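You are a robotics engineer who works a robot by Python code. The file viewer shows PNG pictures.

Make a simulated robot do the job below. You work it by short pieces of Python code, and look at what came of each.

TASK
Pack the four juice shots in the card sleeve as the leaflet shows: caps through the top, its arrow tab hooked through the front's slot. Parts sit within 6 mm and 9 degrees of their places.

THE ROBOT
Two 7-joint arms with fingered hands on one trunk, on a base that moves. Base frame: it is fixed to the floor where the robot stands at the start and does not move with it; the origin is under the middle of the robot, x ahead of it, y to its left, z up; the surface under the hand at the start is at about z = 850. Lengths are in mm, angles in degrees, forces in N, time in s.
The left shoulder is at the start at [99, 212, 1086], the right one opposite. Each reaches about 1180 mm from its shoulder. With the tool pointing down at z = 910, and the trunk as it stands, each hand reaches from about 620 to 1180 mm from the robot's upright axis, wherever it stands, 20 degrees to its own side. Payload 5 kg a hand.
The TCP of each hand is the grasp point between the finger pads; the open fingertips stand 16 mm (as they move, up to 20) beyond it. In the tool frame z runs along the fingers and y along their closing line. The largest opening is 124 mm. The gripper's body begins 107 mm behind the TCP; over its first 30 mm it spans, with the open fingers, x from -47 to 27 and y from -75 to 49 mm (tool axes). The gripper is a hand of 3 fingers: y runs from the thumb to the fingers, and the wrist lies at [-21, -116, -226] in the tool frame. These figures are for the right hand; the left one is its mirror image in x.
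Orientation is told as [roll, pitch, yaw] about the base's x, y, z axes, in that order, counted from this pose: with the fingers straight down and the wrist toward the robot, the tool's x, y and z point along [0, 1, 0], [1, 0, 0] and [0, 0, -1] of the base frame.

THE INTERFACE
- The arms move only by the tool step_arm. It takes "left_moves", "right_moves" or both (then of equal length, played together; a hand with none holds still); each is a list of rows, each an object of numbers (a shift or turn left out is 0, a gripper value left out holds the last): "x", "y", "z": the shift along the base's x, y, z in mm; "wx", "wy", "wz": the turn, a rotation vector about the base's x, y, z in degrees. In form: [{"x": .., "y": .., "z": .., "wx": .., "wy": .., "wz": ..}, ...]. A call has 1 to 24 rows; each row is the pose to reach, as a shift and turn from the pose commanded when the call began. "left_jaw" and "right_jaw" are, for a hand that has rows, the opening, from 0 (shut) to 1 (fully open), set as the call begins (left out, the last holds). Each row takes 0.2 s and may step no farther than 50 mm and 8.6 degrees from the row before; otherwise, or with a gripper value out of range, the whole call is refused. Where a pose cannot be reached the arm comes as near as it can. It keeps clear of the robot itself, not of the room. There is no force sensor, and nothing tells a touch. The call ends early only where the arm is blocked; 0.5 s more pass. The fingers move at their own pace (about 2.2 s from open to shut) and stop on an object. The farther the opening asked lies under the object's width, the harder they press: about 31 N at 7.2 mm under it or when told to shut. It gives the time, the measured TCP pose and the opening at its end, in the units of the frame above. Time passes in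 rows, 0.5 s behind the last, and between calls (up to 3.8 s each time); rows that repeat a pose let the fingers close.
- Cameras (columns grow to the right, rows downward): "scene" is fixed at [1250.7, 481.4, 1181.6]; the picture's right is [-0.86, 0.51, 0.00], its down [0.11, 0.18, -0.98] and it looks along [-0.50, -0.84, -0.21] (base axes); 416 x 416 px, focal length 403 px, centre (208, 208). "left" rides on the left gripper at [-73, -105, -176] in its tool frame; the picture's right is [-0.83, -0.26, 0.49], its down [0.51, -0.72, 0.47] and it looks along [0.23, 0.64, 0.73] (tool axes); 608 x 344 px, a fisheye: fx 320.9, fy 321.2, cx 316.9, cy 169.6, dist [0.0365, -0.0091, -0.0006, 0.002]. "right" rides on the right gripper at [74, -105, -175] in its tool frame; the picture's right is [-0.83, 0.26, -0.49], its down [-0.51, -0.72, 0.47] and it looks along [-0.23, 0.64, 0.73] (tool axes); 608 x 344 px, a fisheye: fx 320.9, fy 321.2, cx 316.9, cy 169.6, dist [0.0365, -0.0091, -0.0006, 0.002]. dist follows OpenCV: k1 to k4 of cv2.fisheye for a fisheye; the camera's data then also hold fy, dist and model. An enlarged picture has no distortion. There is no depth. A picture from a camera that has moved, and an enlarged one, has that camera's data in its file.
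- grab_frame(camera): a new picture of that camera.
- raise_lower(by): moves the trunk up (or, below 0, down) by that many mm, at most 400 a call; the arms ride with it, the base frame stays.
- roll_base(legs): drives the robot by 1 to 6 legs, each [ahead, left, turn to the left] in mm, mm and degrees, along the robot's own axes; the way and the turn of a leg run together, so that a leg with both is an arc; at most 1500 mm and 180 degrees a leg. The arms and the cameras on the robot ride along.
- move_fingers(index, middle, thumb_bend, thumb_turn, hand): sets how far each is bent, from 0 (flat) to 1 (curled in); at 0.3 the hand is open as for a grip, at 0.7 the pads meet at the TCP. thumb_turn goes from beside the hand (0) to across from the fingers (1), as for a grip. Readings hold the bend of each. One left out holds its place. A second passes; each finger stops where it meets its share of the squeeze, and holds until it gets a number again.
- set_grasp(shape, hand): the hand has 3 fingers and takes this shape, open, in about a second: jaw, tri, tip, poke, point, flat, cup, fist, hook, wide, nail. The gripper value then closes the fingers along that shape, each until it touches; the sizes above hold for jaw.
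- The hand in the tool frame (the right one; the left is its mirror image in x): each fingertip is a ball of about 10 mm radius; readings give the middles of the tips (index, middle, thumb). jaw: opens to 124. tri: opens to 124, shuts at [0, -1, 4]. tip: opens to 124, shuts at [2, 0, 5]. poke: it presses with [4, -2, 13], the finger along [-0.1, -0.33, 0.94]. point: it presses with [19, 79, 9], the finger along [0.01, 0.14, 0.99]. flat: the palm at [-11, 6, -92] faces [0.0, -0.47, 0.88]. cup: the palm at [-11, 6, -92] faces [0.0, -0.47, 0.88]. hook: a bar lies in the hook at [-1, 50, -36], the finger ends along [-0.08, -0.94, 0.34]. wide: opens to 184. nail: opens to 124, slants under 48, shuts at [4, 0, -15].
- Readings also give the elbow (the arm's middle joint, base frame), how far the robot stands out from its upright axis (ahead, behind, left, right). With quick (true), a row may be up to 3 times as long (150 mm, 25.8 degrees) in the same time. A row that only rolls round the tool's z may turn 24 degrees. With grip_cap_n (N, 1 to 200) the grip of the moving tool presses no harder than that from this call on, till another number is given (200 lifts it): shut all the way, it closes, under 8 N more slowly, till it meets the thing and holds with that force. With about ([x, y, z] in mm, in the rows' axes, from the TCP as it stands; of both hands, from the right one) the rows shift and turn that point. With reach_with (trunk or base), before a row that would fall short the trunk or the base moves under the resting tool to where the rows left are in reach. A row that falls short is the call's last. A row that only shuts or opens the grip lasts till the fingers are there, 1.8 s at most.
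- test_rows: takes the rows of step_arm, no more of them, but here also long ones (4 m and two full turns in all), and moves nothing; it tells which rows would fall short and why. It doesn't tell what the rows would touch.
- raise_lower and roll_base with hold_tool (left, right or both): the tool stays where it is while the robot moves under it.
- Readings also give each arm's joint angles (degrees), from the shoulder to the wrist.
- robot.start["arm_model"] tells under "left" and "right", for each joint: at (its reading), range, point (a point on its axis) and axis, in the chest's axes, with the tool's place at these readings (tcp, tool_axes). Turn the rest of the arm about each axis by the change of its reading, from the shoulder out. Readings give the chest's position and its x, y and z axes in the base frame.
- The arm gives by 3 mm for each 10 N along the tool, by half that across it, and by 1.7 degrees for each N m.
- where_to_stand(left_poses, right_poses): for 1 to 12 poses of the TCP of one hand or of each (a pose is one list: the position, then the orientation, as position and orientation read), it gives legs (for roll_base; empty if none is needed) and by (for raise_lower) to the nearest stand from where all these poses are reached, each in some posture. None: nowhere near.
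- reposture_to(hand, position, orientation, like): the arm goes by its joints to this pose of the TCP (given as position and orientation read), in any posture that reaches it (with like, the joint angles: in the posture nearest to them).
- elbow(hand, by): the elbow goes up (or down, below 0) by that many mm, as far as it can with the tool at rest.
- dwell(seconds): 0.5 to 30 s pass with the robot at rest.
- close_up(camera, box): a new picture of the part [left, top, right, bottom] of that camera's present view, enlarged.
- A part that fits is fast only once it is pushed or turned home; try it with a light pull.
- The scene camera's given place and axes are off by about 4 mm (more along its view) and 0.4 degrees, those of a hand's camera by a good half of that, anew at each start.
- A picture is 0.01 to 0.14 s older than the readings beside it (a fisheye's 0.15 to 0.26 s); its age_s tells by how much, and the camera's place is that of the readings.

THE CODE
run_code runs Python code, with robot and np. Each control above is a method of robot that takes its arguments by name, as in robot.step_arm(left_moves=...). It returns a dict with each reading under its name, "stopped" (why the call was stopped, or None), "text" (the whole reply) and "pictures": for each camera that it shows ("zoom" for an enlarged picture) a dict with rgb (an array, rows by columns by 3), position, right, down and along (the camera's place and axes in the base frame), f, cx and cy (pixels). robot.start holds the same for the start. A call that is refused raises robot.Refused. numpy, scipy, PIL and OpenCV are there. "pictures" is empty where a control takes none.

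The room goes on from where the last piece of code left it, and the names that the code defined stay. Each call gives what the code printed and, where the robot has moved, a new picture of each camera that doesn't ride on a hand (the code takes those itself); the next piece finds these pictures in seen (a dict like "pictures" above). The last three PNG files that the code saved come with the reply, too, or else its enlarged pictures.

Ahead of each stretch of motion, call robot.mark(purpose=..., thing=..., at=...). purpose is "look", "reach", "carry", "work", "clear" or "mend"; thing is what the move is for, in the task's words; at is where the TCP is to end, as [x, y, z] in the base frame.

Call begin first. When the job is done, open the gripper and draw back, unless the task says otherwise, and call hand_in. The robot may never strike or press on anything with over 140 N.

Request:
begin()

```text
The code runs in /workdir/runs/start0.
time_s: 0.0
left_position: [795.8, 110.4, 1157.8]
left_orientation: [0.0, 0.0, 0.0]
left_finger_gap: 123.7
left_shape: jaw
left_bend: [0.3, 0.3, 0.3, 0.97]
left_fingertips: [[-9.6, 71.2, 3.9], [15.9, 71.3, 4.5], [0.4, -71.8, 1.8]]
left_joint angles: [120.0, 26.8, -41.6, 98.2, 52.2, -115.2, 45.9]
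left_elbow: [536.4, 406.6, 1064.7]
right_position: [572.5, -436.0, 1067.0]
right_orientation: [0.0, 0.2, 0.1]
right_finger_gap: 123.8
right_shape: jaw
right_bend: [0.3, 0.3, 0.3, 0.97]
right_fingertips: [[9.1, 71.2, 3.8], [-15.8, 70.5, 5.8], [1.1, -71.6, 2.3]]
right_joint angles: [38.5, 89.9, 27.7, 126.3, 85.9, -84.5, 36.5]
right_elbow: [129.1, -692.2, 1107.2]
trunk travel left (down, up): [-275.0, 288.0]
robot x, y, heading: [0.7, 0.7, 0.1]
stands out: [892.0, 297.0, 500.0, 771.0]
chest position: [84.2, 0.0, 1097.9]
chest axes: [[0.807, 0.0, -0.5905], [0.0001, 1.0, 0.0002], [0.5905, -0.0002, 0.807]]
at 0 s; pictures: scene
```

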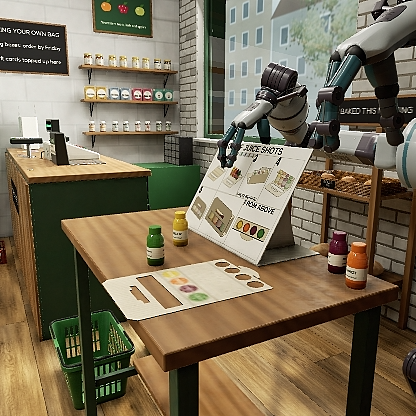

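```python
from PIL import Image
import json
print({k:v for k,v in robot.start.items() if k not in ('pictures','text')})
def save(p,name):
    Image.fromarray(p['rgb']).save(name)
r=robot.close_up(camera='scene',box=[180,135,320,275]); 
print(r['text']); z=r['pictures']['zoom']; print({k:v for k,v in z.items() if k!='rgb'}, z['rgb'].shape)
save(z,'leaf.png')
r=robot.close_up(camera='scene',box=[95,190,285,340]); save(r['pictures']['zoom'],'sleeve.png')
a=robot.grab_frame(camera='left'); b=robot.grab_frame(camera='right')
Image.fromarray(np.vstack([a['pictures']['left']['rgb'],b['pictures']['right']['rgb']])).save('hands.png')
```

```text
{'stopped': None, 'time_s': 0.0, 'left_position': [795.8, 110.4, 1157.8], 'left_orientation': [0.0, 0.0, 0.0], 'left_finger_gap': 123.7, 'left_shape': 'jaw', 'left_bend': [0.3, 0.3, 0.3, 0.97], 'left_fingertips': [[-9.6, 71.2, 3.9], [15.9, 71.3, 4.5], [0.4, -71.8, 1.8]], 'left_joint angles': [120.0, 26.8, -41.6, 98.2, 52.2, -115.2, 45.9], 'left_elbow': [536.4, 406.6, 1064.7], 'right_position': [572.5, -436.0, 1067.0], 'right_orientation': [0.0, 0.2, 0.1], 'right_finger_gap': 123.8, 'right_shape': 'jaw', 'right_bend': [0.3, 0.3, 0.3, 0.97], 'right_fingertips': [[9.1, 71.2, 3.8], [-15.8, 70.5, 5.8], [1.1, -71.6, 2.3]], 'right_joint angles': [38.5, 89.9, 27.7, 126.3, 85.9, -84.5, 36.5], 'right_elbow': [129.1, -692.2, 1107.2], 'trunk travel left (down, up)': [-275.0, 288.0], 'robot x, y, heading': [0.7, 0.7, 0.1], 'stands out': [892.0, 297.0, 500.0, 771.0], 'chest position': [84.2, 0.0, 1097.9], 'chest axes': [[0.807, 0.0, -0.5905], [0.0001, 1.0, 0.0002], [0.5905, -0.0002, 0.807]], 'arm_model': {'left': {'at': [120.05, 26.85, -41.57, 98.22, 52.17, -115.17, 45.92], 'range': [[-66.0, 170.0], [-23.0, 147.0], [-147.0, 147.0], [2.0, 144.0], [-164.0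, 164.0], [-115.0, 115.0], [-172.0, 172.0]], 'point': [[19.5, 128.1, -0.3], [19.5, 211.9, -0.3], [130.3, 276.7, 63.8], [384.8, 406.7, 242.2], [379.8, 327.8, 364.7], [312.3, 132.5, 582.6], [364.9, 132.5, 566.7]], 'axis': [[-0.0001, -1.0, 0.0001], [-0.5012, 0.0002, 0.8653], [-0.7721, -0.4516, -0.4471], [0.6248, -0.6677, -0.4047], [0.2249, 0.6503, -0.7256], [-0.2072, -0.6957, -0.6878], [-0.9574, -0.0004, 0.2889]], 'slides': [False, False, False, False, False, False, False], 'tcp': [538.9, 111.3, 469.1], 'tool_axes': [[-0.0004, 1.0, 0.0001], [0.8069, 0.0003, 0.5907], [0.5907, 0.0004, -0.8069]]}, 'right': {'at': [38.47, 89.95, 27.73, 126.3, 85.9, -84.49, 36.46], 'range': [[-66.0, 170.0], [-23.0, 147.0], [-147.0, 147.0], [2.0, 144.0], [-164.0, 164.0], [-115.0, 115.0], [-172.0, 172.0]], 'point': [[19.5, -127.8, -0.3], [19.5, -211.5, -0.3], [19.6, -355.1, -0.3], [34.2, -690.0, 32.3], [88.6, -635.3, 156.0], [186.1, -457.6, 377.6], [238.7, -457.6, 361.7]], 'axis': [[-0.0001, -1.0, 0.0001], [-0.7826, 0.0, -0.6225], [0.0005, -1.0, -0.0006], [-0.9152, -0.0006, 0.403], [0.3246, 0.5917, 0.7379], [0.1729, -0.8041, 0.5688], [0.9568, 0.0001, -0.2907]], 'slides': [False, False, False, False, False, False, False], 'tcp': [412.5, -436.3, 263.7], 'tool_axes': [[-0.0001, 1.0, -0.0001], [0.808, 0.0002, 0.5892], [0.5892, 0.0, -0.808]]}}}
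2.97 times; it has an f, cx and cy of its own
{'position': array([1250.7,  481.4, 1181.6]), 'right': array([-0.8592,  0.5117,  0.    ]), 'down': array([ 0.1083,  0.1818, -0.9774]), 'along': array([-0.5001, -0.8397, -0.2116]), 'f': 1196.8, 'cx': 83.2, 'cy': 216.9, 'age_s': 0.018} (416, 416, 3)
at 0 s; pictures: leaf.png, sleeve.png, hands.png
```

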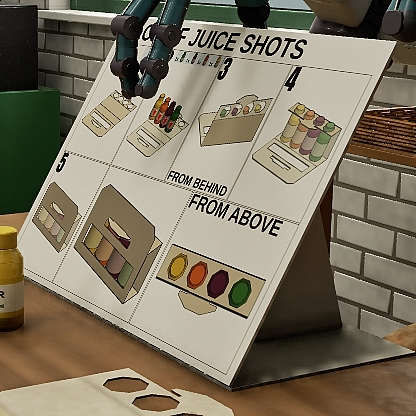

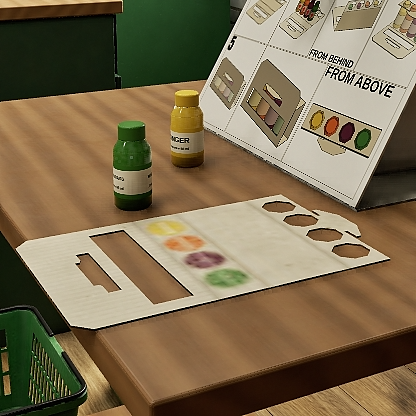

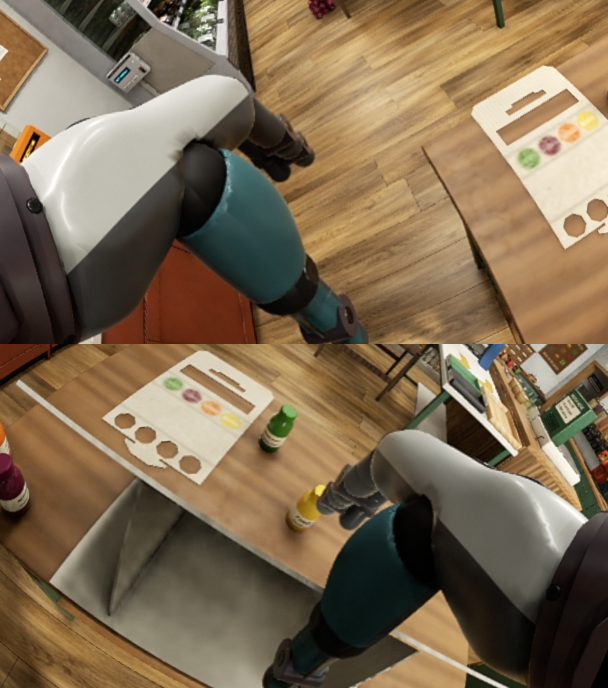

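```python
def zoom(cam,box,name=None,scale=2):
    r=robot.close_up(camera=cam,box=box); z=r['pictures']['zoom']
    if name:
        im=Image.fromarray(z['rgb']); im=im.resize((im.width*scale,im.height*scale),Image.LANCZOS); im.save(name)
    return z
z1=zoom('scene',[198,145,268,215],'a.png')
z2=zoom('scene',[238,145,308,215],'b.png')
z3=zoom('scene',[185,185,255,255],'c.png')
```

```text
at 0 s; pictures: a.png, b.png, c.png
```

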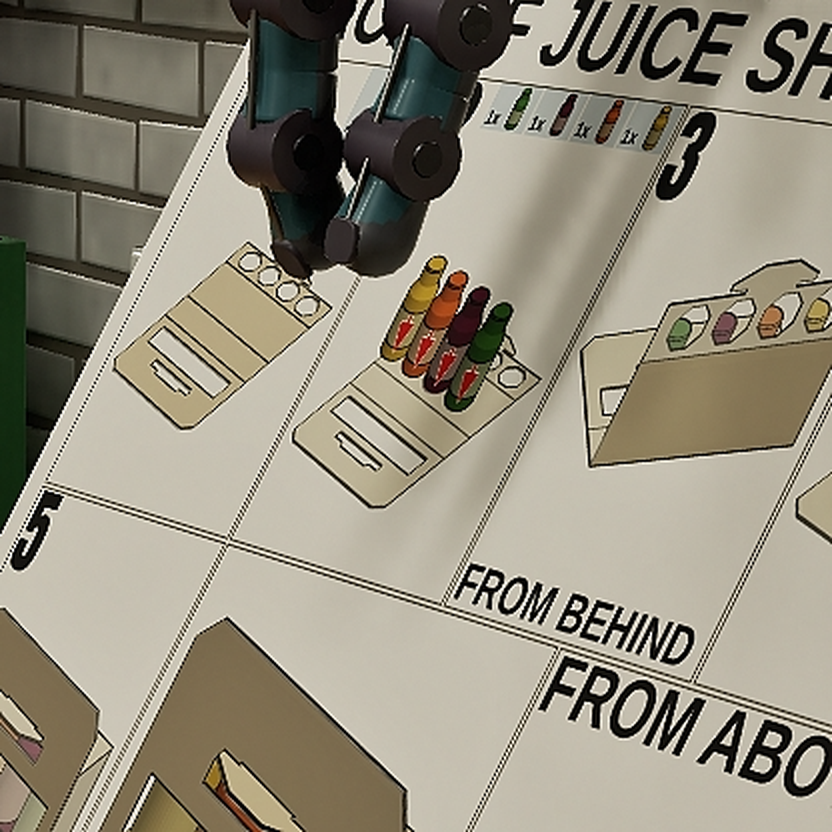

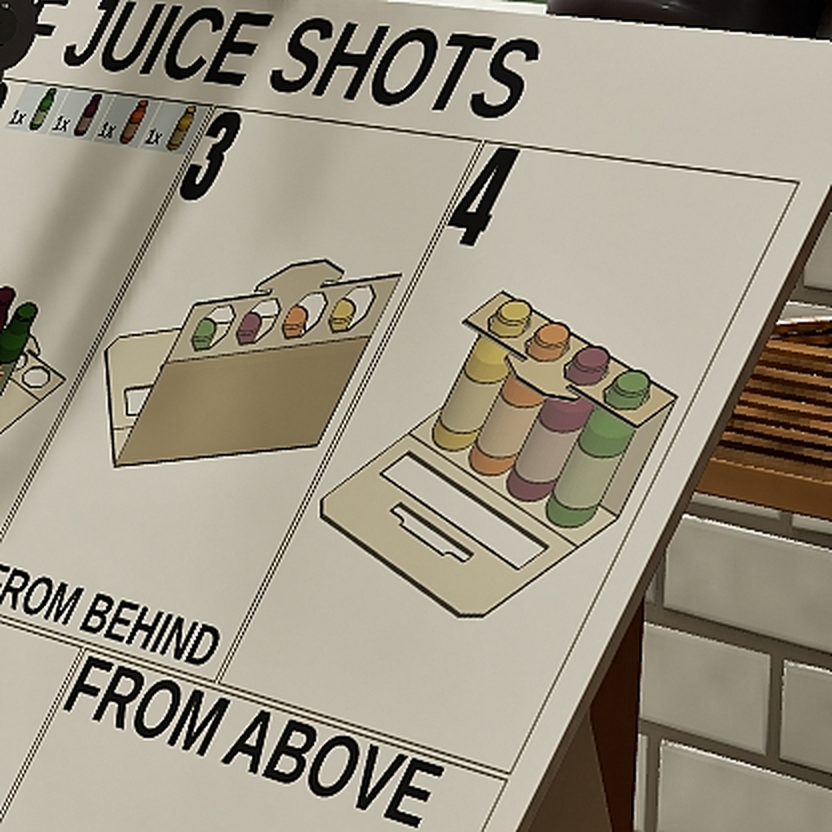

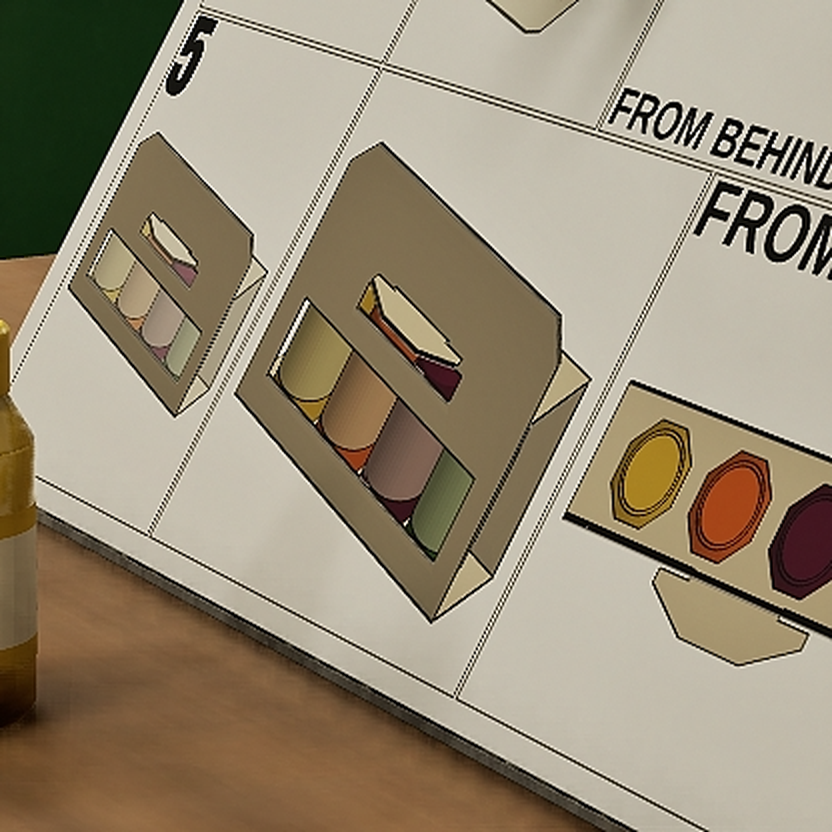

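```python
za=zoom('scene',[97,260,177,340],'a.png')
zb=zoom('scene',[145,245,225,325],'b.png')
zc=zoom('scene',[200,235,280,315],'c.png')
```

```text
at 0 s; pictures: a.png, b.png, c.png
```

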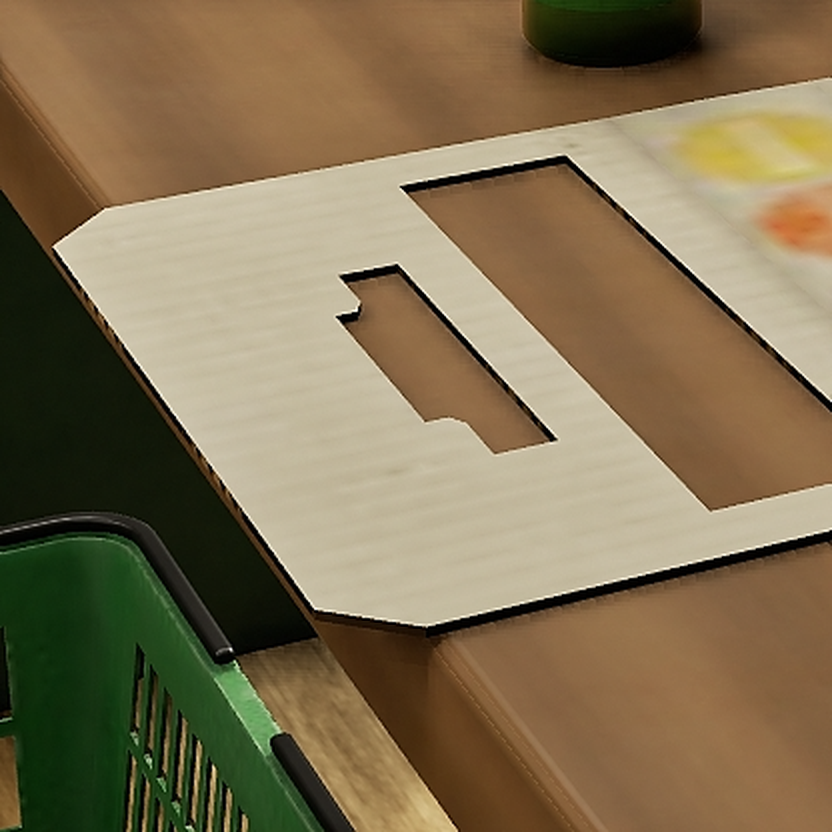

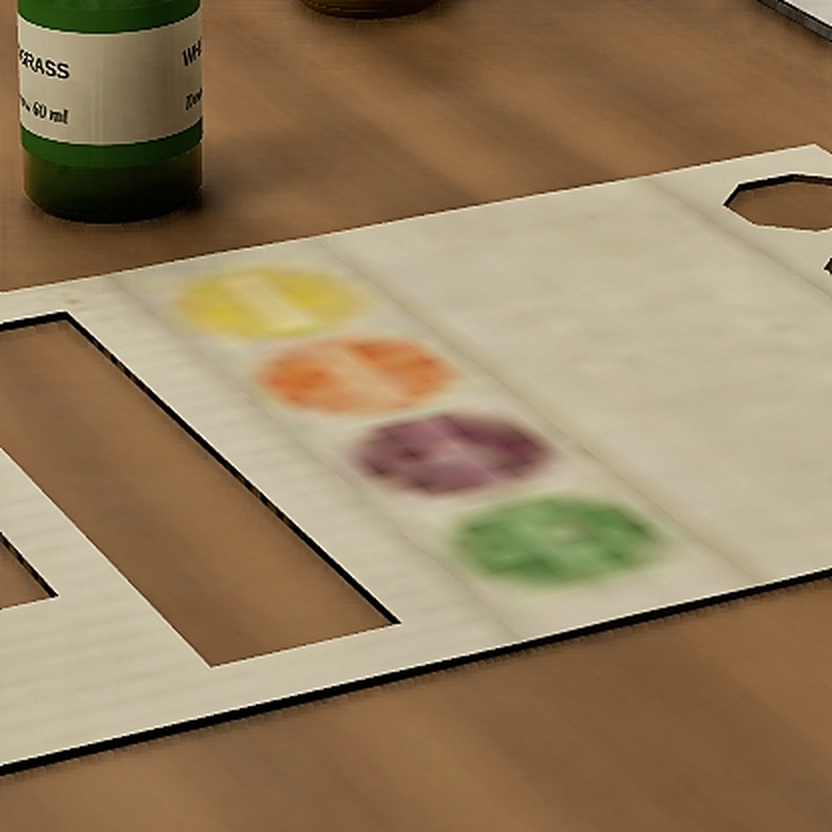

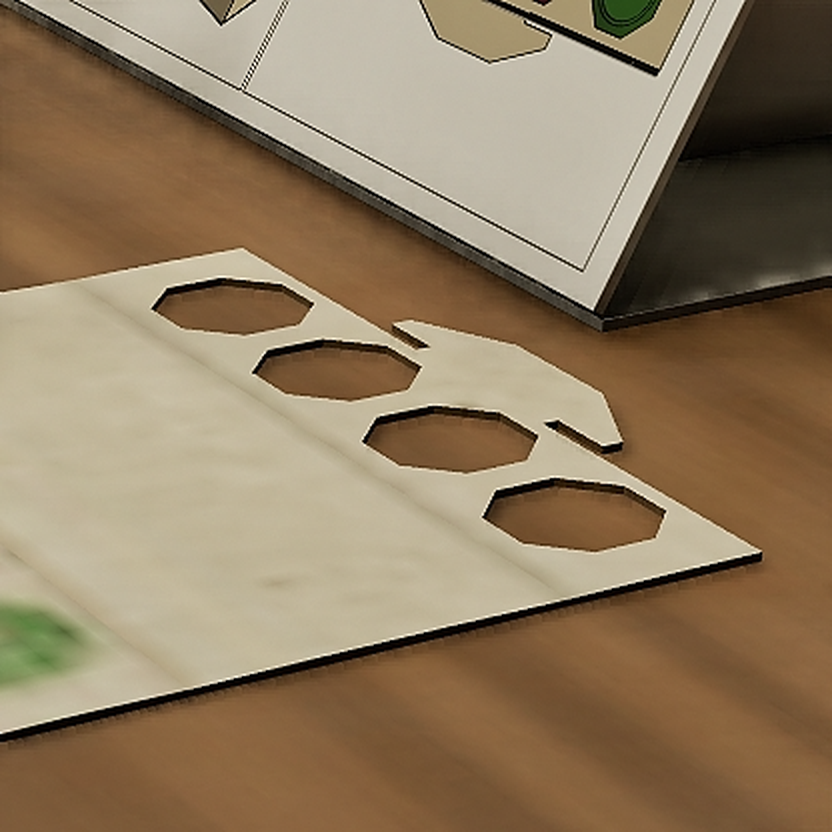

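```python
zd=zoom('scene',[130,200,200,270],'a.png')
ze=zoom('scene',[312,225,382,295],'b.png')
zf=zoom('scene',[215,190,285,260],'c.png')
```

```text
at 0 s; pictures: a.png, b.png, c.png
```

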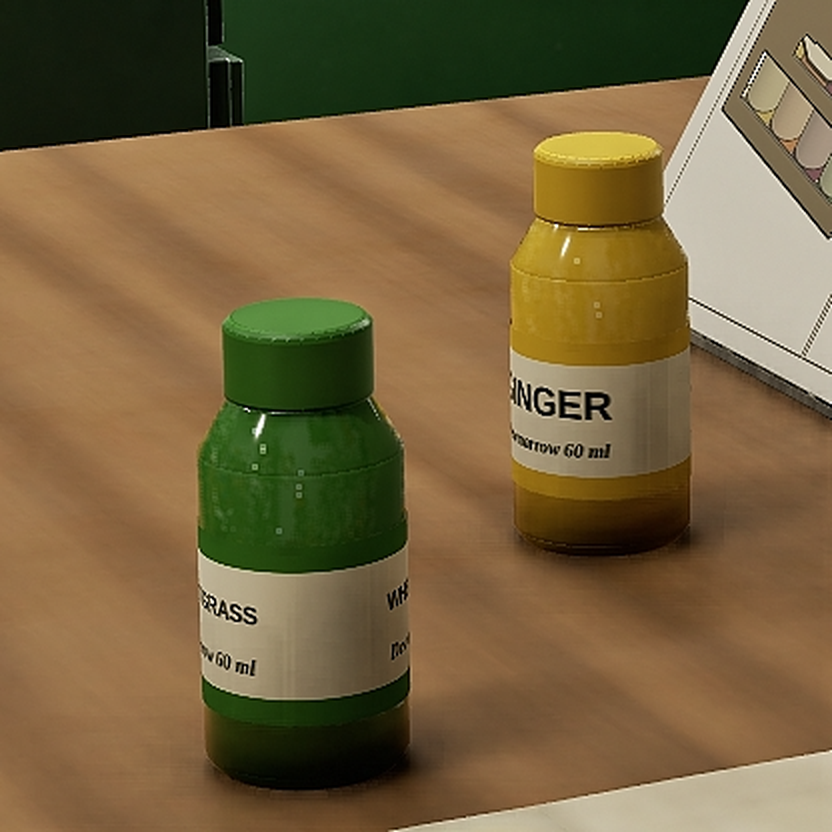

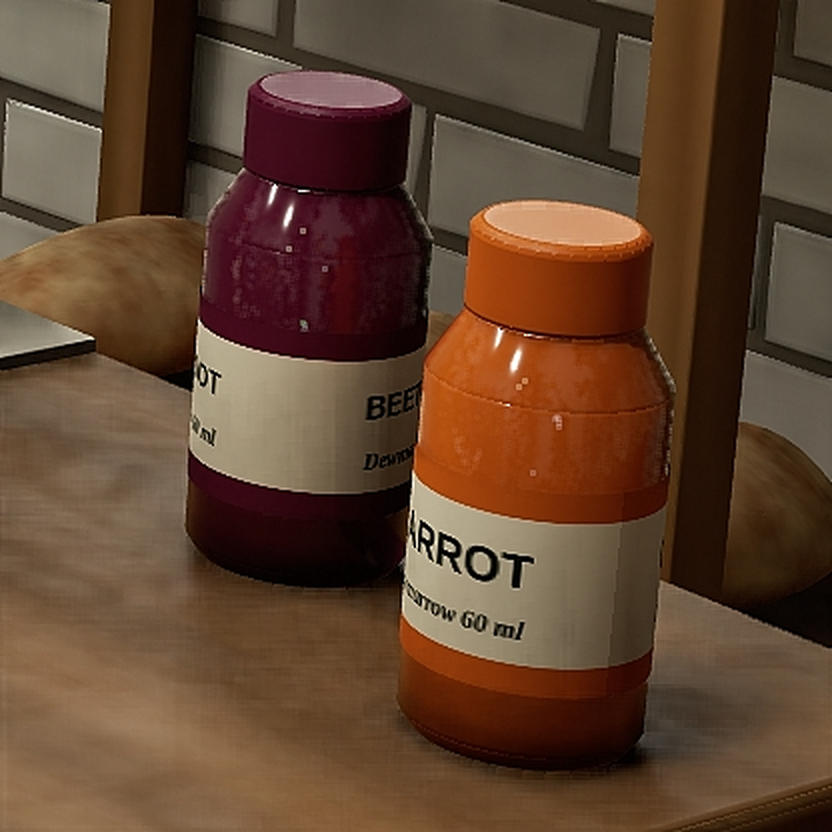

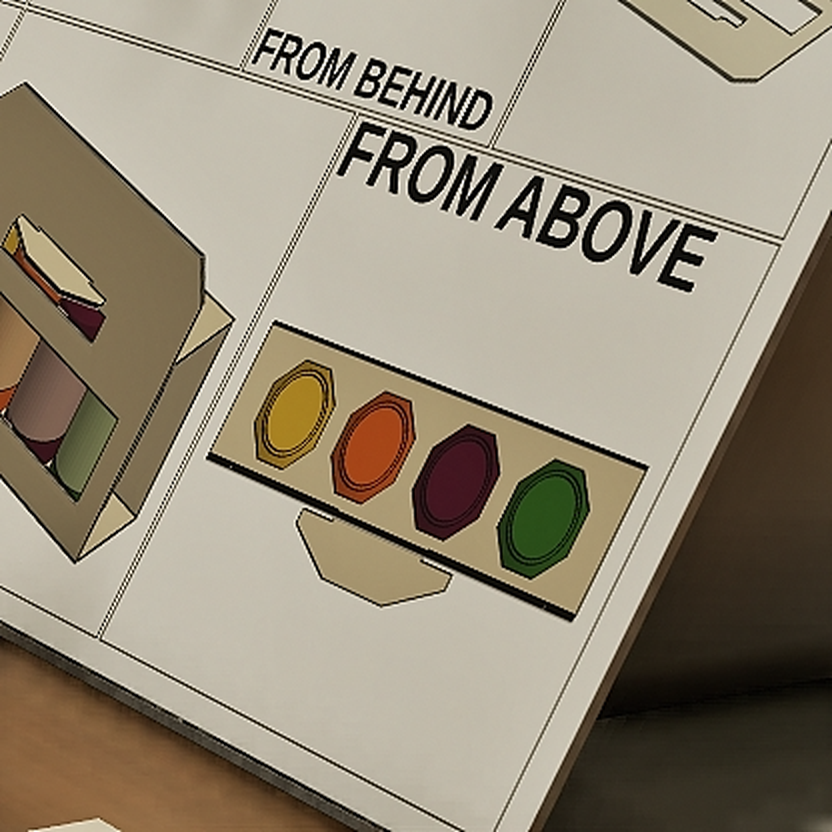

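```python
import cv2
def cam_ray(p,u,v):
    fx=p['f']; fy=p.get('fy',fx)
    x=(u-p['cx'])/fx; y=(v-p['cy'])/fy
    if 'dist' in p and p.get('dist') is not None:
        k=p['dist']; td=np.hypot(x,y); t=td
        for _ in range(20):
            t=td/(1+k[0]*t**2+k[1]*t**4+k[2]*t**6+k[3]*t**8)
        s=np.sin(t)/max(td,1e-9); d=np.array([x*s,y*s,np.cos(t)])
    else: d=np.array([x,y,1.])
    d=d[0]*np.array(p['right'])+d[1]*np.array(p['down'])+d[2]*np.array(p['along'])
    return np.array(p['position'],float),d/np.linalg.norm(d)
def onz(p,u,v,z):
    o,d=cam_ray(p,u,v); return o+d*(z-o[2])/d[2]
def proj(p,P):
    P=np.asarray(P,float); D=P-np.array(p['position'])
    x=D@np.array(p['right']); y=D@np.array(p['down']); z=D@np.array(p['along'])
    fx=p['f']; fy=p.get('fy',fx)
    if 'dist' in p and p.get('dist') is not None:
        k=p['dist']; r=np.hypot(x,y); t=np.arctan2(r,z); td=t*(1+k[0]*t**2+k[1]*t**4+k[2]*t**6+k[3]*t**8)
        s=td/np.maximum(r,1e-9); return np.stack([p['cx']+fx*x*s,p['cy']+fy*y*s],-1)
    return np.stack([p['cx']+fx*x/z,p['cy']+fy*y/z],-1)
def topview(p,z,x0,x1,y0,y1,res):
    # up = +x, left=+y
    xs=np.arange(x1,x0,-res); ys=np.arange(y1,y0,-res)
    X,Y=np.meshgrid(xs,ys,indexing='ij'); P=np.stack([X,Y,np.full_like(X,z)],-1)
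    uv=proj(p,P).astype(np.float32)
    return cv2.remap(p['rgb'],uv[...,0],uv[...,1],cv2.INTER_CUBIC)
def grid(img,x1,y1,res,step=50):
    img=img.copy(); H,W=img.shape[:2]
    for x in np.arange(np.floor(x1/step)*step,x1-H*res,-step):
        r=int(round((x1-x)/res)); cv2.line(img,(0,r),(W,r),(0,255,255),1); cv2.putText(img,str(int(x)),(2,r-2),0,0.4,(255,255,255),1)
    for y in np.arange(np.floor(y1/step)*step,y1-W*res,-step):
        c=int(round((y1-y)/res)); cv2.line(img,(c,0),(c,H),(0,255,255),1); cv2.putText(img,str(int(y)),(c+2,12),0,0.4,(255,255,255),1)
    return img
S0=robot.grab_frame(camera='scene')['pictures']['scene']
L0=a['pictures']['left']; R0=b['pictures']['right']
print({k:v for k,v in L0.items() if k!='rgb'}); print({k:v for k,v in R0.items() if k!='rgb'})
zs=zoom('scene',[50,130,410,400])
print({k:v for k,v in zs.items() if k!='rgb'},zs['rgb'].shape)
for n,p in (('a',S0),('b',L0),('c',R0)):
    Image.fromarray(grid(topview(p,851,480,1180,-700,200,1.0),1180,200,1.0)).save(n+'.png')
```

```text
{'position': array([ 690.8,   38.3, 1333.4]), 'right': array([-0.2621, -0.8302, -0.492 ]), 'down': array([-0.7211,  0.5072, -0.4719]), 'along': array([ 0.6413,  0.2312, -0.7317]), 'f': 320.9, 'cx': 316.9, 'cy': 169.6, 'fy': 321.2, 'dist': array([ 0.0365, -0.0091, -0.0006,  0.002 ]), 'model': 'fisheye', 'age_s': 0.186}
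{'position': array([ 467.9, -362.9, 1240.8]), 'right': array([ 0.2627, -0.8302,  0.4918]), 'down': array([-0.7229, -0.5069, -0.4696]), 'along': array([ 0.6391, -0.2321, -0.7333]), 'f': 320.9, 'cx': 316.9, 'cy': 169.6, 'fy': 321.2, 'dist': array([ 0.0365, -0.0091, -0.0006,  0.002 ]), 'model': 'fisheye', 'age_s': 0.208}
{'position': array([1250.7,  481.4, 1181.6]), 'right': array([-0.8592,  0.5117,  0.    ]), 'down': array([ 0.1083,  0.1818, -0.9774]), 'along': array([-0.5001, -0.8397, -0.2116]), 'f': 465.4, 'cx': 182.6, 'cy': 175.6, 'age_s': 0.018} (416, 416, 3)
at 0 s; pictures: a.png, b.png, c.png
```

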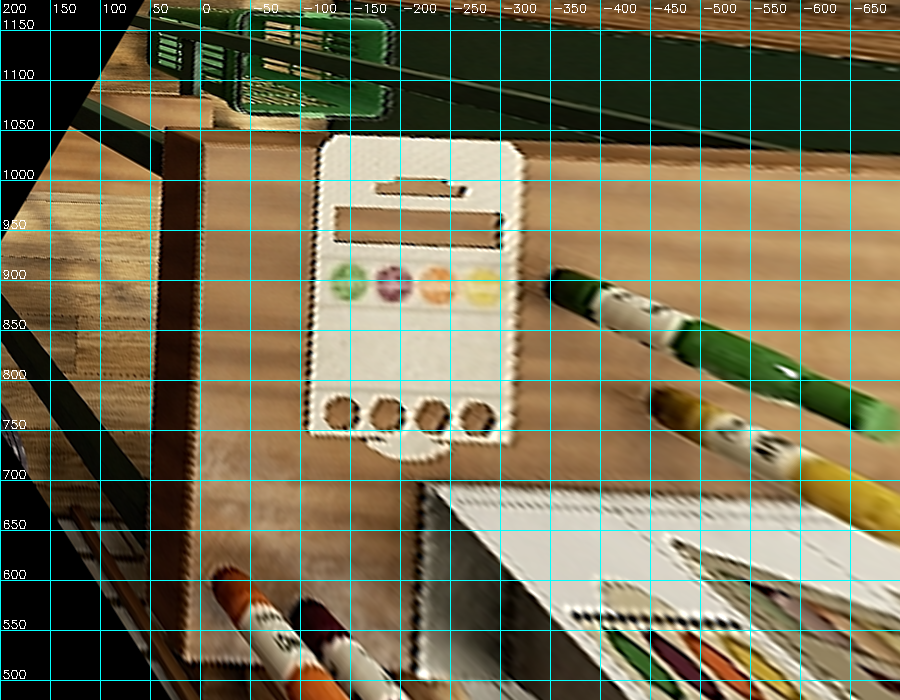

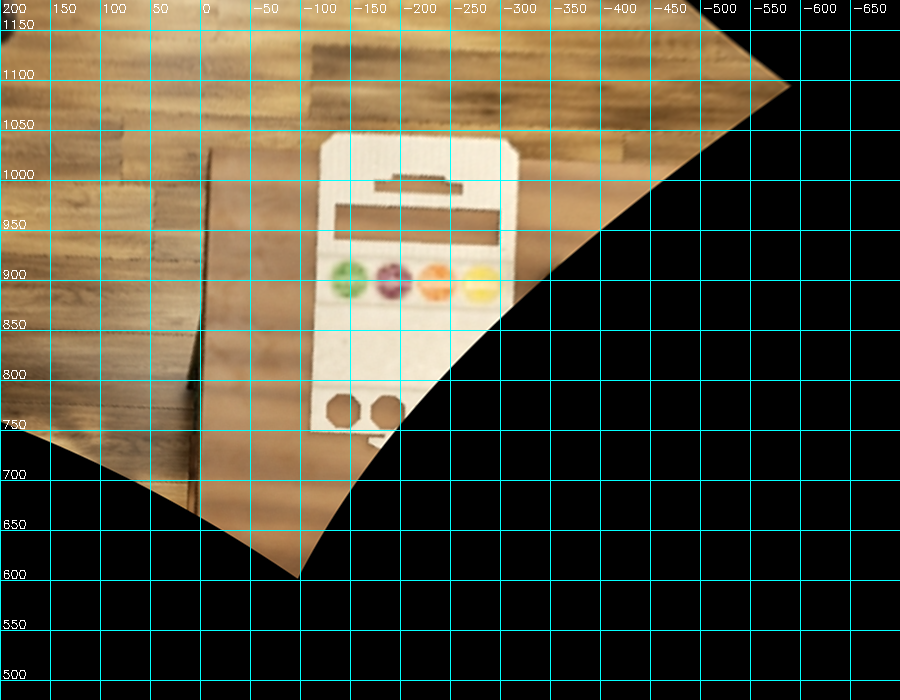

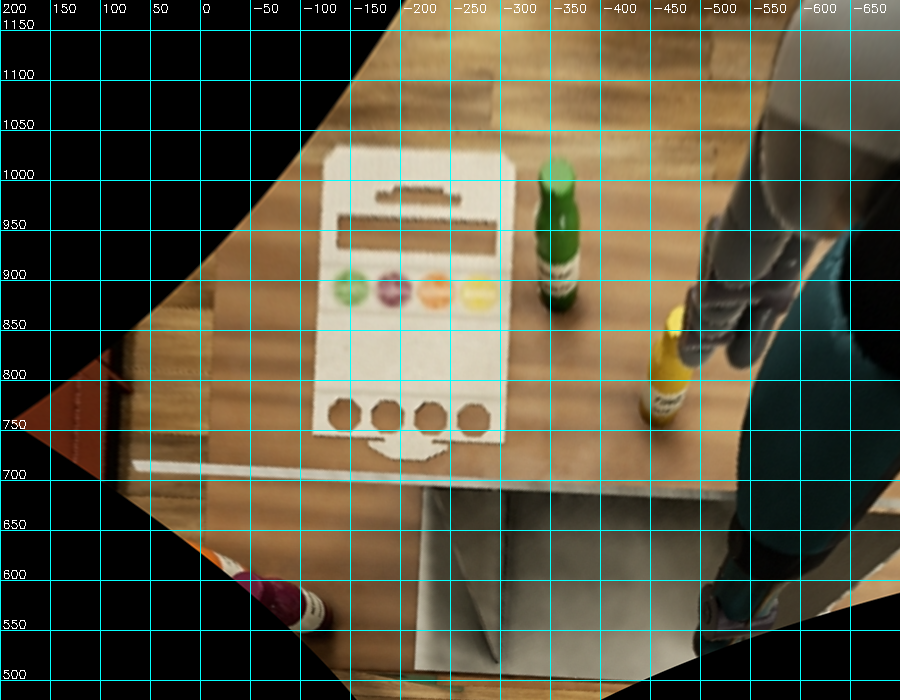

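```python
zl=zoom('left',[448,55,608,255],'a.png',scale=2)
zr=zoom('right',[90,0,290,150],'b.png',scale=2)
zs=zoom('scene',[95,190,285,340],'c.png',scale=2)
for z in (zl,zr): print({k:v for k,v in z.items() if k!='rgb'},z['rgb'].shape)
```

```text
{'position': array([ 690.8,   38.3, 1333.4]), 'right': array([-0.2621, -0.8302, -0.492 ]), 'down': array([-0.7211,  0.5072, -0.4719]), 'along': array([ 0.6413,  0.2312, -0.7317]), 'f': 689.1, 'cx': -292.5, 'cy': 352.3, 'age_s': 0.186} (608, 608, 3)
{'position': array([ 467.9, -362.9, 1240.8]), 'right': array([ 0.2627, -0.8302,  0.4918]), 'down': array([-0.7229, -0.5069, -0.4696]), 'along': array([ 0.6391, -0.2321, -0.7333]), 'f': 713.3, 'cx': 667.7, 'cy': 575.0, 'age_s': 0.208} (608, 608, 3)
at 0 s; pictures: a.png, b.png, c.png
```

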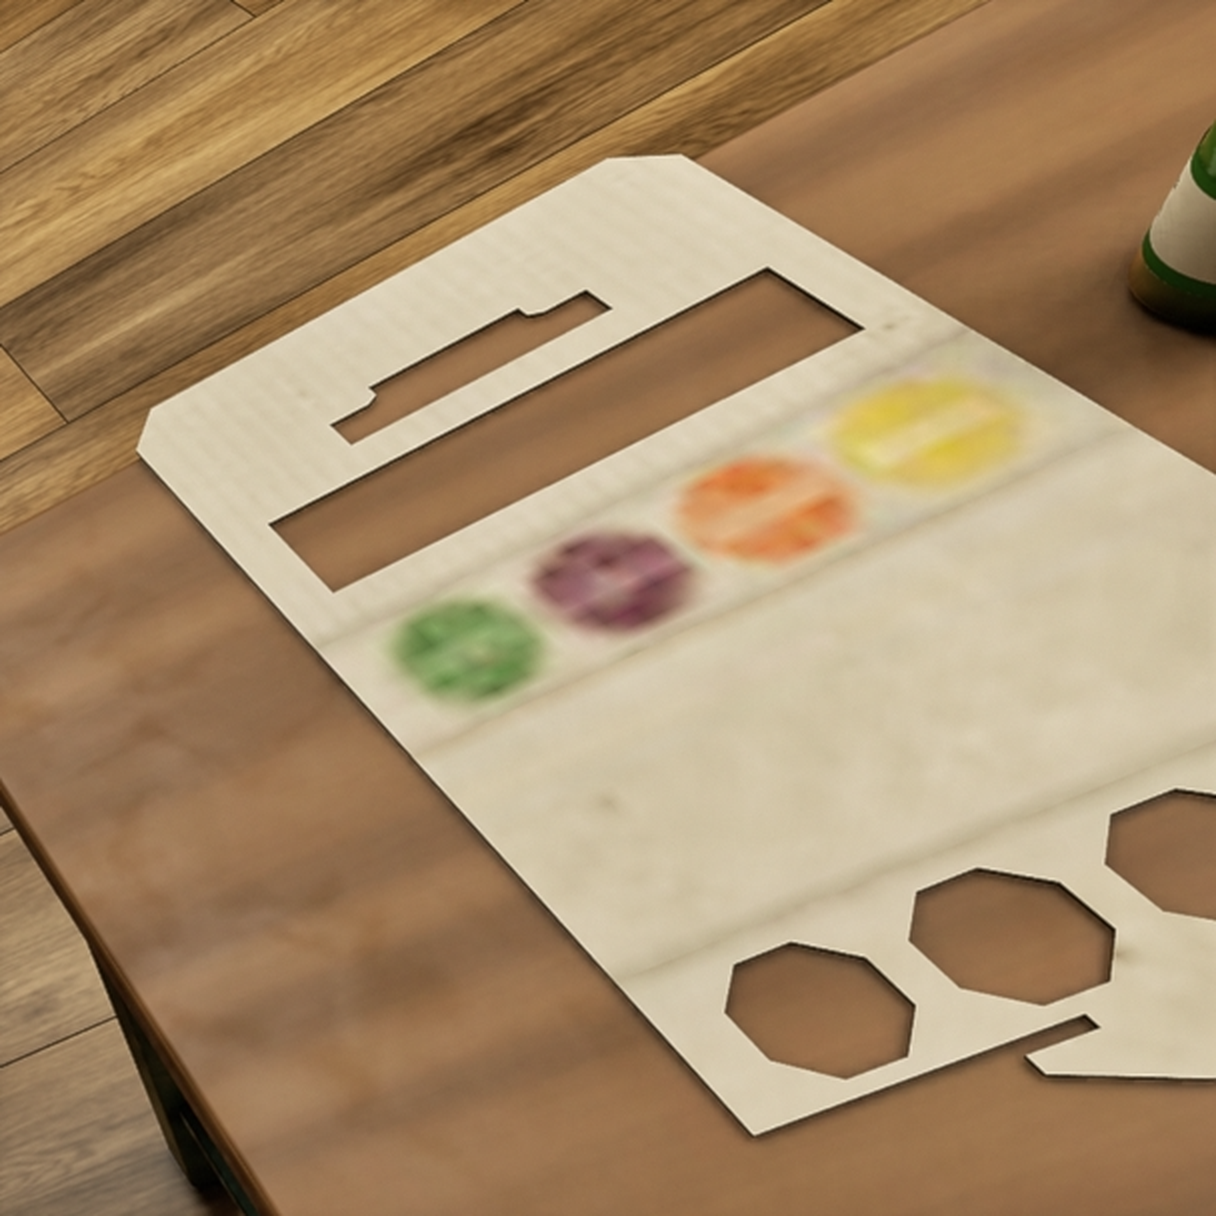

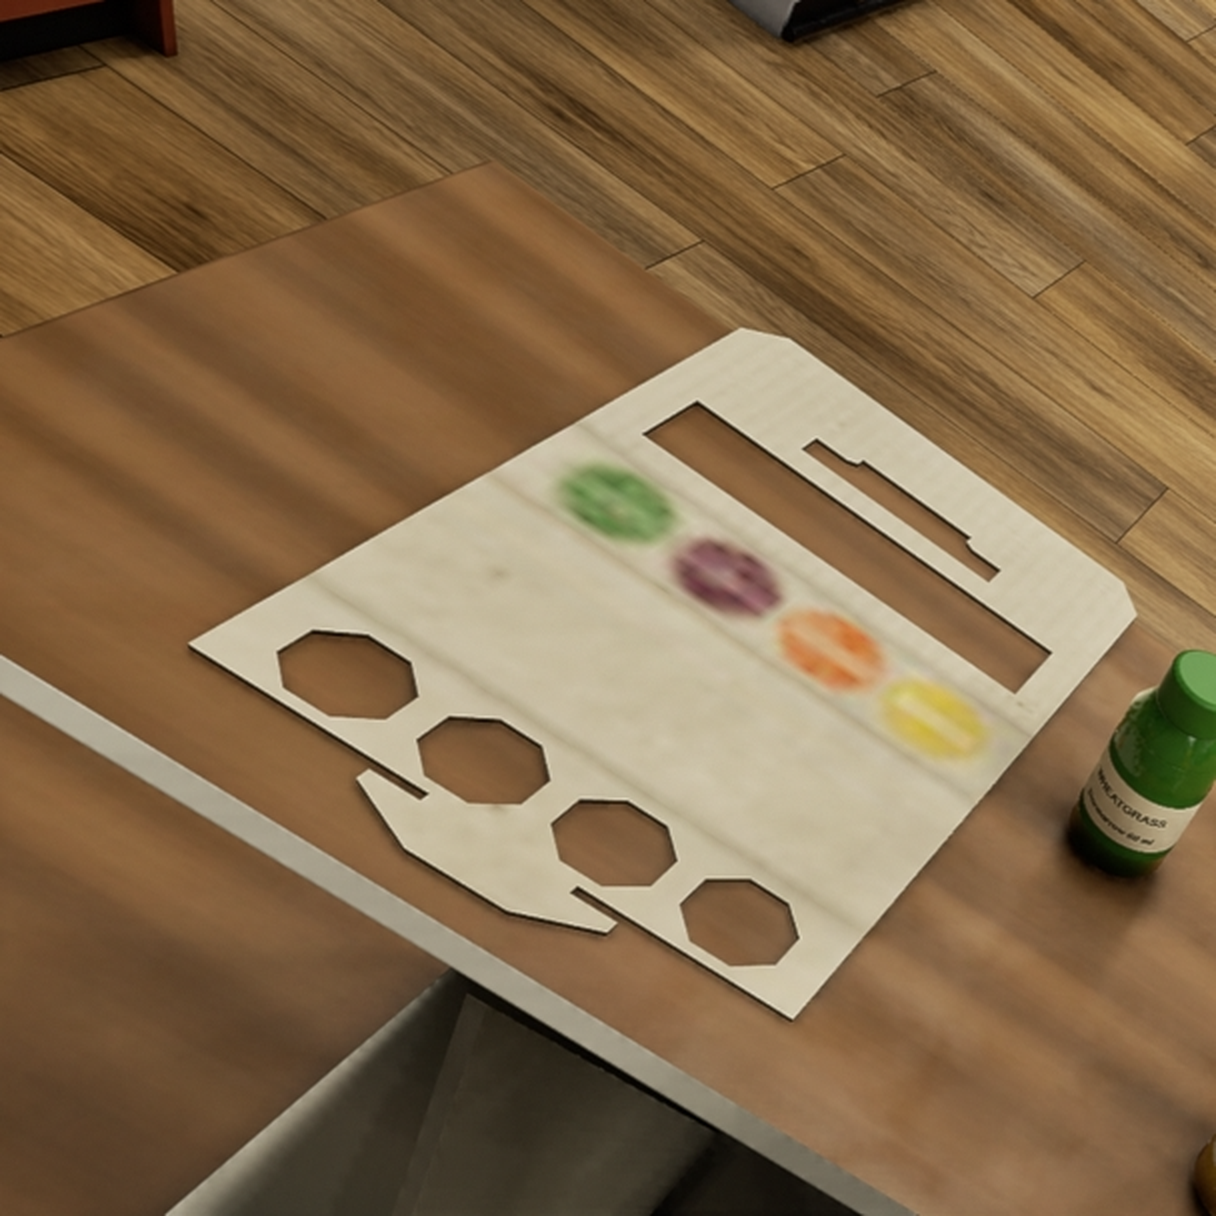

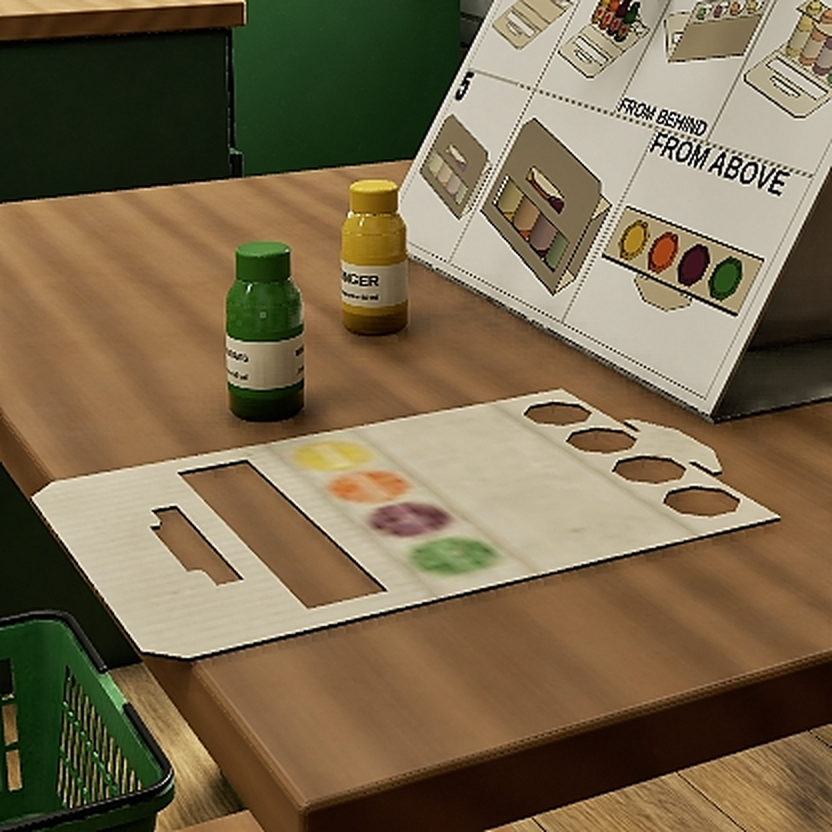

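```python
from scipy.optimize import least_squares
from scipy.spatial.transform import Rotation as Rot
obs=[]
def add(p,cam,d):
    for k,(u,v) in d.items(): obs.append((p,cam,k,(u+.5)/2-.5,(v+.5)/2-.5))
add(zl,'L',dict(FLs=(137,449),FLe=(152,408),FRe=(608,158),FRs=(683,154),WFL=(269,524),WFR=(768,267),WNR=(865,328),WNL=(333,591),SNL=(351,444),SFL=(330,425),SFR=(587,290),SNR=(611,308),NL=(369,388),NR=(520,309),TL=(754,1134),nrL=(1085,1015),eiL=(1098,1026),eoL=(1025,1055),etL=(1046,1074)))
add(zr,'R',dict(FLs=(741,327),FLe=(791,338),FRe=(1123,582),FRs=(1137,615),WFL=(697,401),WFR=(1052,653),WNR=(1016,693),WNL=(643,434),SNL=(802,448),SFL=(817,438),SFR=(1001,570),SNR=(990,582),NL=(863,460),NR=(971,538),TL=(188,643),TR=(792,1017),nrL=(428,794),eiL=(421,799),eoL=(370,769),etL=(356,778),tipL=(405,850),tipR=(508,911),etR=(607,932),eoR=(617,921),eiR=(570,892),nrR=(578,886)))
add(za,'S',dict(FLs=(428,626),FLe=(315,609),FRe=(53,246),FRs=(105,208),WFR=(400,187),WNR=(568,156),WFL=(711,510),SFR=(338,275),SNR=(398,264),SNL=(557,439),SFL=(495,454),NR=(335,316),NL=(425,421)))
add(zb,'S',dict(WNL=(401,623),WFL=(212,666),WNR=(67,312),TR=(815,145)))
add(zc,'S',dict(TR=(243,248),TL=(762,552),etL=(623,442),eoL=(604,446),tipL=(601,390),tipR=(517,345),etR=(410,320),eoR=(391,324)))
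names=sorted({o[2] for o in obs})
def adj(p,c):
    q=dict(p); R=Rot.from_rotvec(np.radians(c[3:6])).as_matrix()
    q['position']=np.array(p['position'])+c[:3]
    for k in ('right','down','along'): q[k]=R@np.array(p[k])
    return q
x0=[0]*18+[851]
for n in names:
    o=[o for o in obs if o[2]==n][0]; x0+=list(onz(o[0],o[3],o[4],851)[:2])
def res(x):
    C={'L':x[0:6],'R':x[6:12],'S':x[12:18]}; r=[]
    for p,cam,k,u,v in obs:
        i=names.index(k); P=[x[19+2*i],x[20+2*i],x[18]]
        r+=list((proj(adj(p,C[cam]),P)-[u,v])/0.6)
    for cam,s in (('L',(1.5,.17)),('R',(1.5,.17)),('S',(3,.25))):
        r+=list(C[cam][:3]/s[0])+list(C[cam][3:]/s[1])
    r.append((x[18]-852)/10)
    return np.array(r)
sol=least_squares(res,np.array(x0,float)); x=sol.x
print(np.round(x[:18].reshape(3,6),2),x[18], np.sqrt(np.mean(sol.fun**2)))
cov=np.linalg.inv(sol.jac.T@sol.jac); print('sd z',np.sqrt(cov[18,18]),np.sqrt(cov[19,19]),np.sqrt(cov[20,20]))
CL,CR,CS=x[0:6].copy(),x[6:12].copy(),x[12:18].copy(); ZC=x[18]
pts={n:x[19+2*i:21+2*i].copy() for i,n in enumerate(names)}
ax=(pts['FLs']+pts['FRs'])/2-(pts['TL']+pts['TR'])/2; ax/=np.linalg.norm(ax); print('yaw',np.degrees(np.arctan2(ax[1],ax[0])))
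ay=np.array([-ax[1],ax[0]]); O=(pts['TL']+pts['TR'])/2
for n in names: print(n,np.round(pts[n],1),np.round([(pts[n]-O)@ax,(pts[n]-O)@ay],1))
```

```text
[[ 1.19  1.39 -2.43  0.25 -0.06  0.1 ]
 [-1.68 -0.07  3.52  0.01 -0.31  0.27]
 [ 1.94 -5.26 -3.97  0.28  0.21 -0.02]] 847.8210603437905 0.6147639957892128
sd z 1.6830191319540664 1.6753844397042856 1.4074395995622182
yaw -2.2113193136721585
FLe [1047.7 -131.6] [297.8  84.2]
FLs [1034.  -116.8] [283.4  98.4]
FRe [1041.3 -299.7] [297.8 -84.1]
FRs [1026.6 -313.5] [283.7 -98.4]
NL [1006.7 -188.2] [258.9  26. ]
NR [1004.6 -240.3] [258.8 -26.1]
SFL [1000.9 -169.8] [252.4  44.1]
SFR [ 997.6 -258. ] [252.5 -44. ]
SNL [ 989.3 -169.5] [240.8  44. ]
SNR [ 985.9 -257.3] [240.8 -43.8]
TL [ 750.5 -106.5] [-0.2 97.8]
TR [ 743.4 -302. ] [  0.2 -97.8]
WFL [ 977.1 -131.1] [227.1  82. ]
WFR [ 970.9 -294.9] [227.3 -82. ]
WNL [ 941.5 -129.6] [191.6  82. ]
WNR [ 934.9 -293.4] [191.3 -81.8]
eiL [ 744.2 -180.2] [-3.7 23.9]
eiR [ 742.3 -228.3] [ -3.8 -24.3]
eoL [ 744.3 -164.3] [-4.2 39.8]
eoR [ 741.8 -244. ] [ -3.7 -39.9]
etL [ 739.2 -164.2] [-9.3 39.7]
etR [ 736.5 -244.1] [ -8.9 -40.2]
nrL [ 747.3 -180.3] [-0.6 23.9]
nrR [ 745.7 -228.7] [ -0.3 -24.5]
tipL [ 726.  -188.5] [-21.6  14.9]
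tipR [ 725.1 -219.9] [-21.2 -16.5]
at 0 s; pictures: none, as the robot has not moved
```

```python
def cardview(p,z,O,ax,a0,a1,b0,b1,res):
    ay=np.array([-ax[1],ax[0]])
    A,B=np.meshgrid(np.arange(a1,a0,-res),np.arange(b1,b0,-res),indexing='ij')
    P=np.stack([O[0]+A*ax[0]+B*ay[0],O[1]+A*ax[1]+B*ay[1],np.full_like(A,z)],-1)
    uv=proj(p,P).astype(np.float32); return cv2.remap(p['rgb'],uv[...,0],uv[...,1],cv2.INTER_CUBIC)
v1=cardview(adj(zl,CL),ZC,O,ax,-30.,310.,-110.,110.,0.3); v2=cardview(adj(zr,CR),ZC,O,ax,-30.,310.,-110.,110.,0.3)
def ticks(img,a1,b1,res,step=10):
    img=img.copy(); H,W=img.shape[:2]
    for x in np.arange(np.floor(a1/step)*step,a1-H*res,-step):
        r=int(round((a1-x)/res)); cv2.line(img,(0,r),(25,r),(0,255,255),1); cv2.putText(img,str(int(x)),(2,r-2),0,0.35,(255,255,255),1)
    for y in np.arange(np.floor(b1/step)*step,b1-W*res,-step):
        c=int(round((b1-y)/res)); cv2.line(img,(c,0),(c,15),(0,255,255),1); cv2.putText(img,str(int(y)),(c+2,25),0,0.35,(255,255,255),1)
    return img
Image.fromarray(np.hstack([ticks(v1,310,110,.3),ticks(v2,310,110,.3)])).save('a.png')
for v in (v1,v2):
    g=v.astype(float).mean(2)
    prof=np.concatenate([g[:,50:75]],1).mean(1)
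    from scipy.ndimage import gaussian_filter1d as gf
    d=gf(prof,2)-gf(prof,15)
    for lo,hi in ((35,60),(115,135),(165,185)):
        i0=int((310-hi)/.3); i1=int((310-lo)/.3); print(round(310-.3*(i0+np.argmin(d[i0:i1])),1),end=' ')
    print()
```

```text
44.8 127.6 175.9 
44.8 127.3 175.3
at 0 s; pictures: a.png
```

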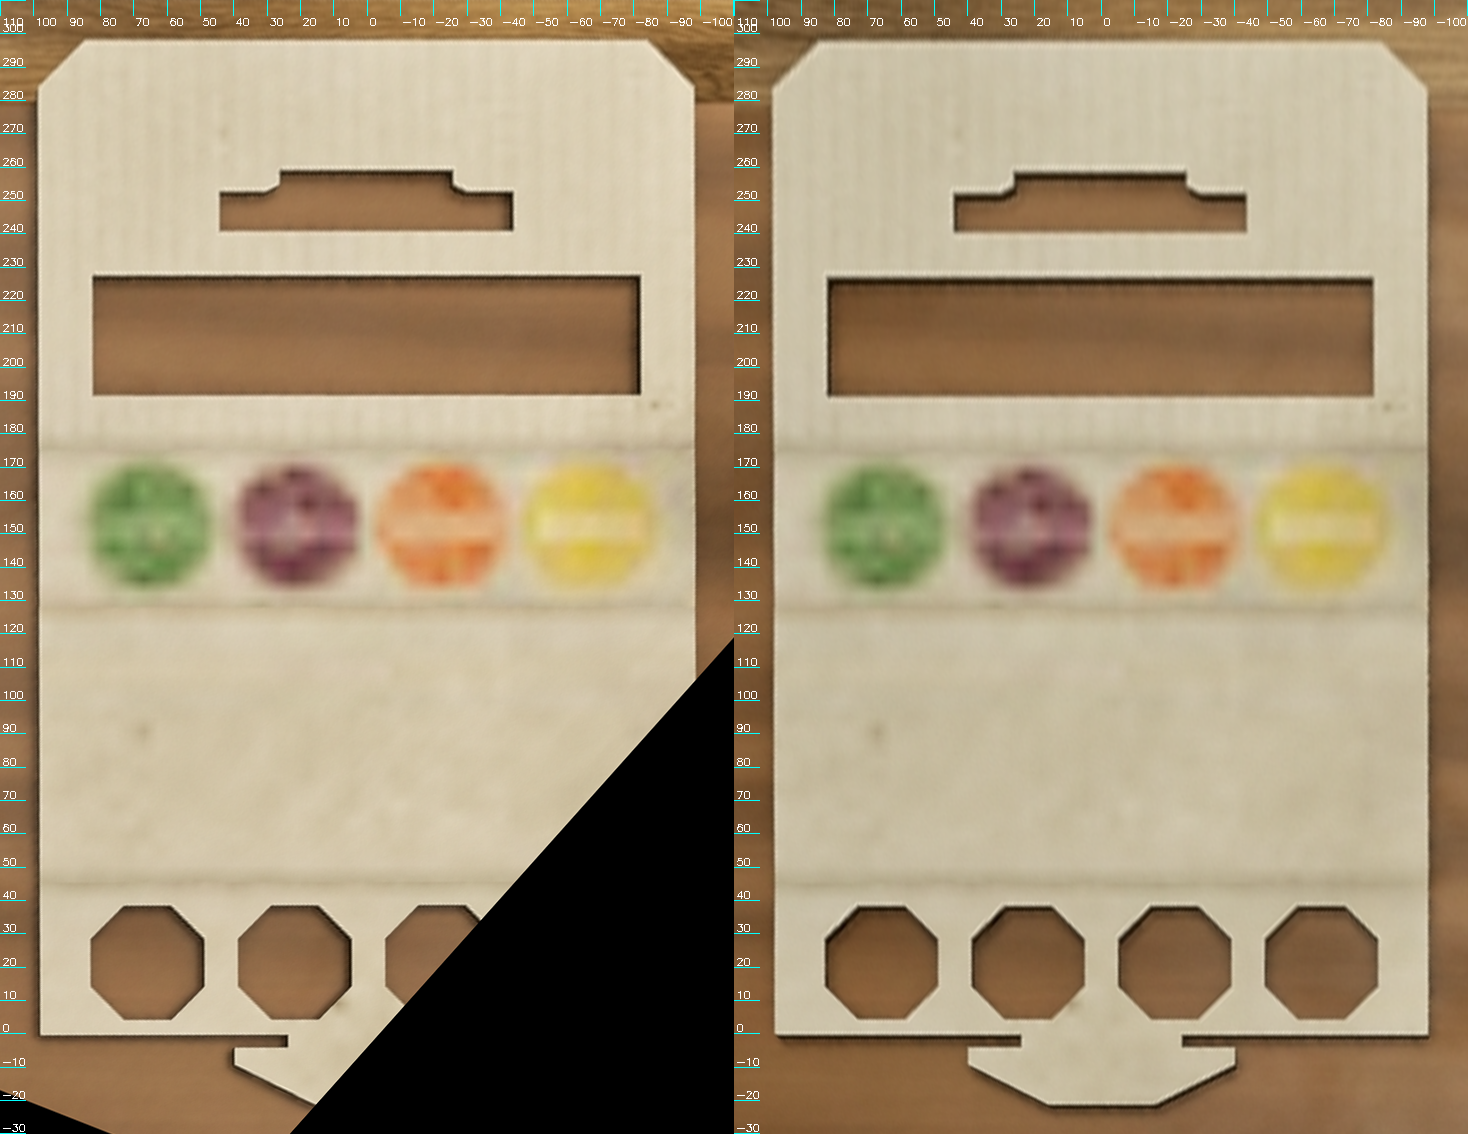

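```python
z_g=zoom('right',[255,50,315,120],'a.png',scale=1)
z_y=zoom('right',[275,130,335,195],'b.png',scale=1)
z_p=zoom('right',[0,20,120,190],'c.png',scale=1)
for z in (z_g,z_y,z_p): print(z['f'],z['cx'],z['cy'])
def h(u): return (u+.5)/2-.5
def tri(rays):
    A=np.zeros((3,3)); b=np.zeros(3)
    for o,d in rays:
        M=np.eye(3)-np.outer(d,d); A+=M; b+=M@o
    P=np.linalg.solve(A,b); return P,[float(np.linalg.norm(np.cross(P-o,d))) for o,d in rays]
```

```text
2268.1 541.4 926.0
2268.1 388.9 355.0
666.1 1070.3 525.5
at 0 s; pictures: a.png, b.png, c.png
```

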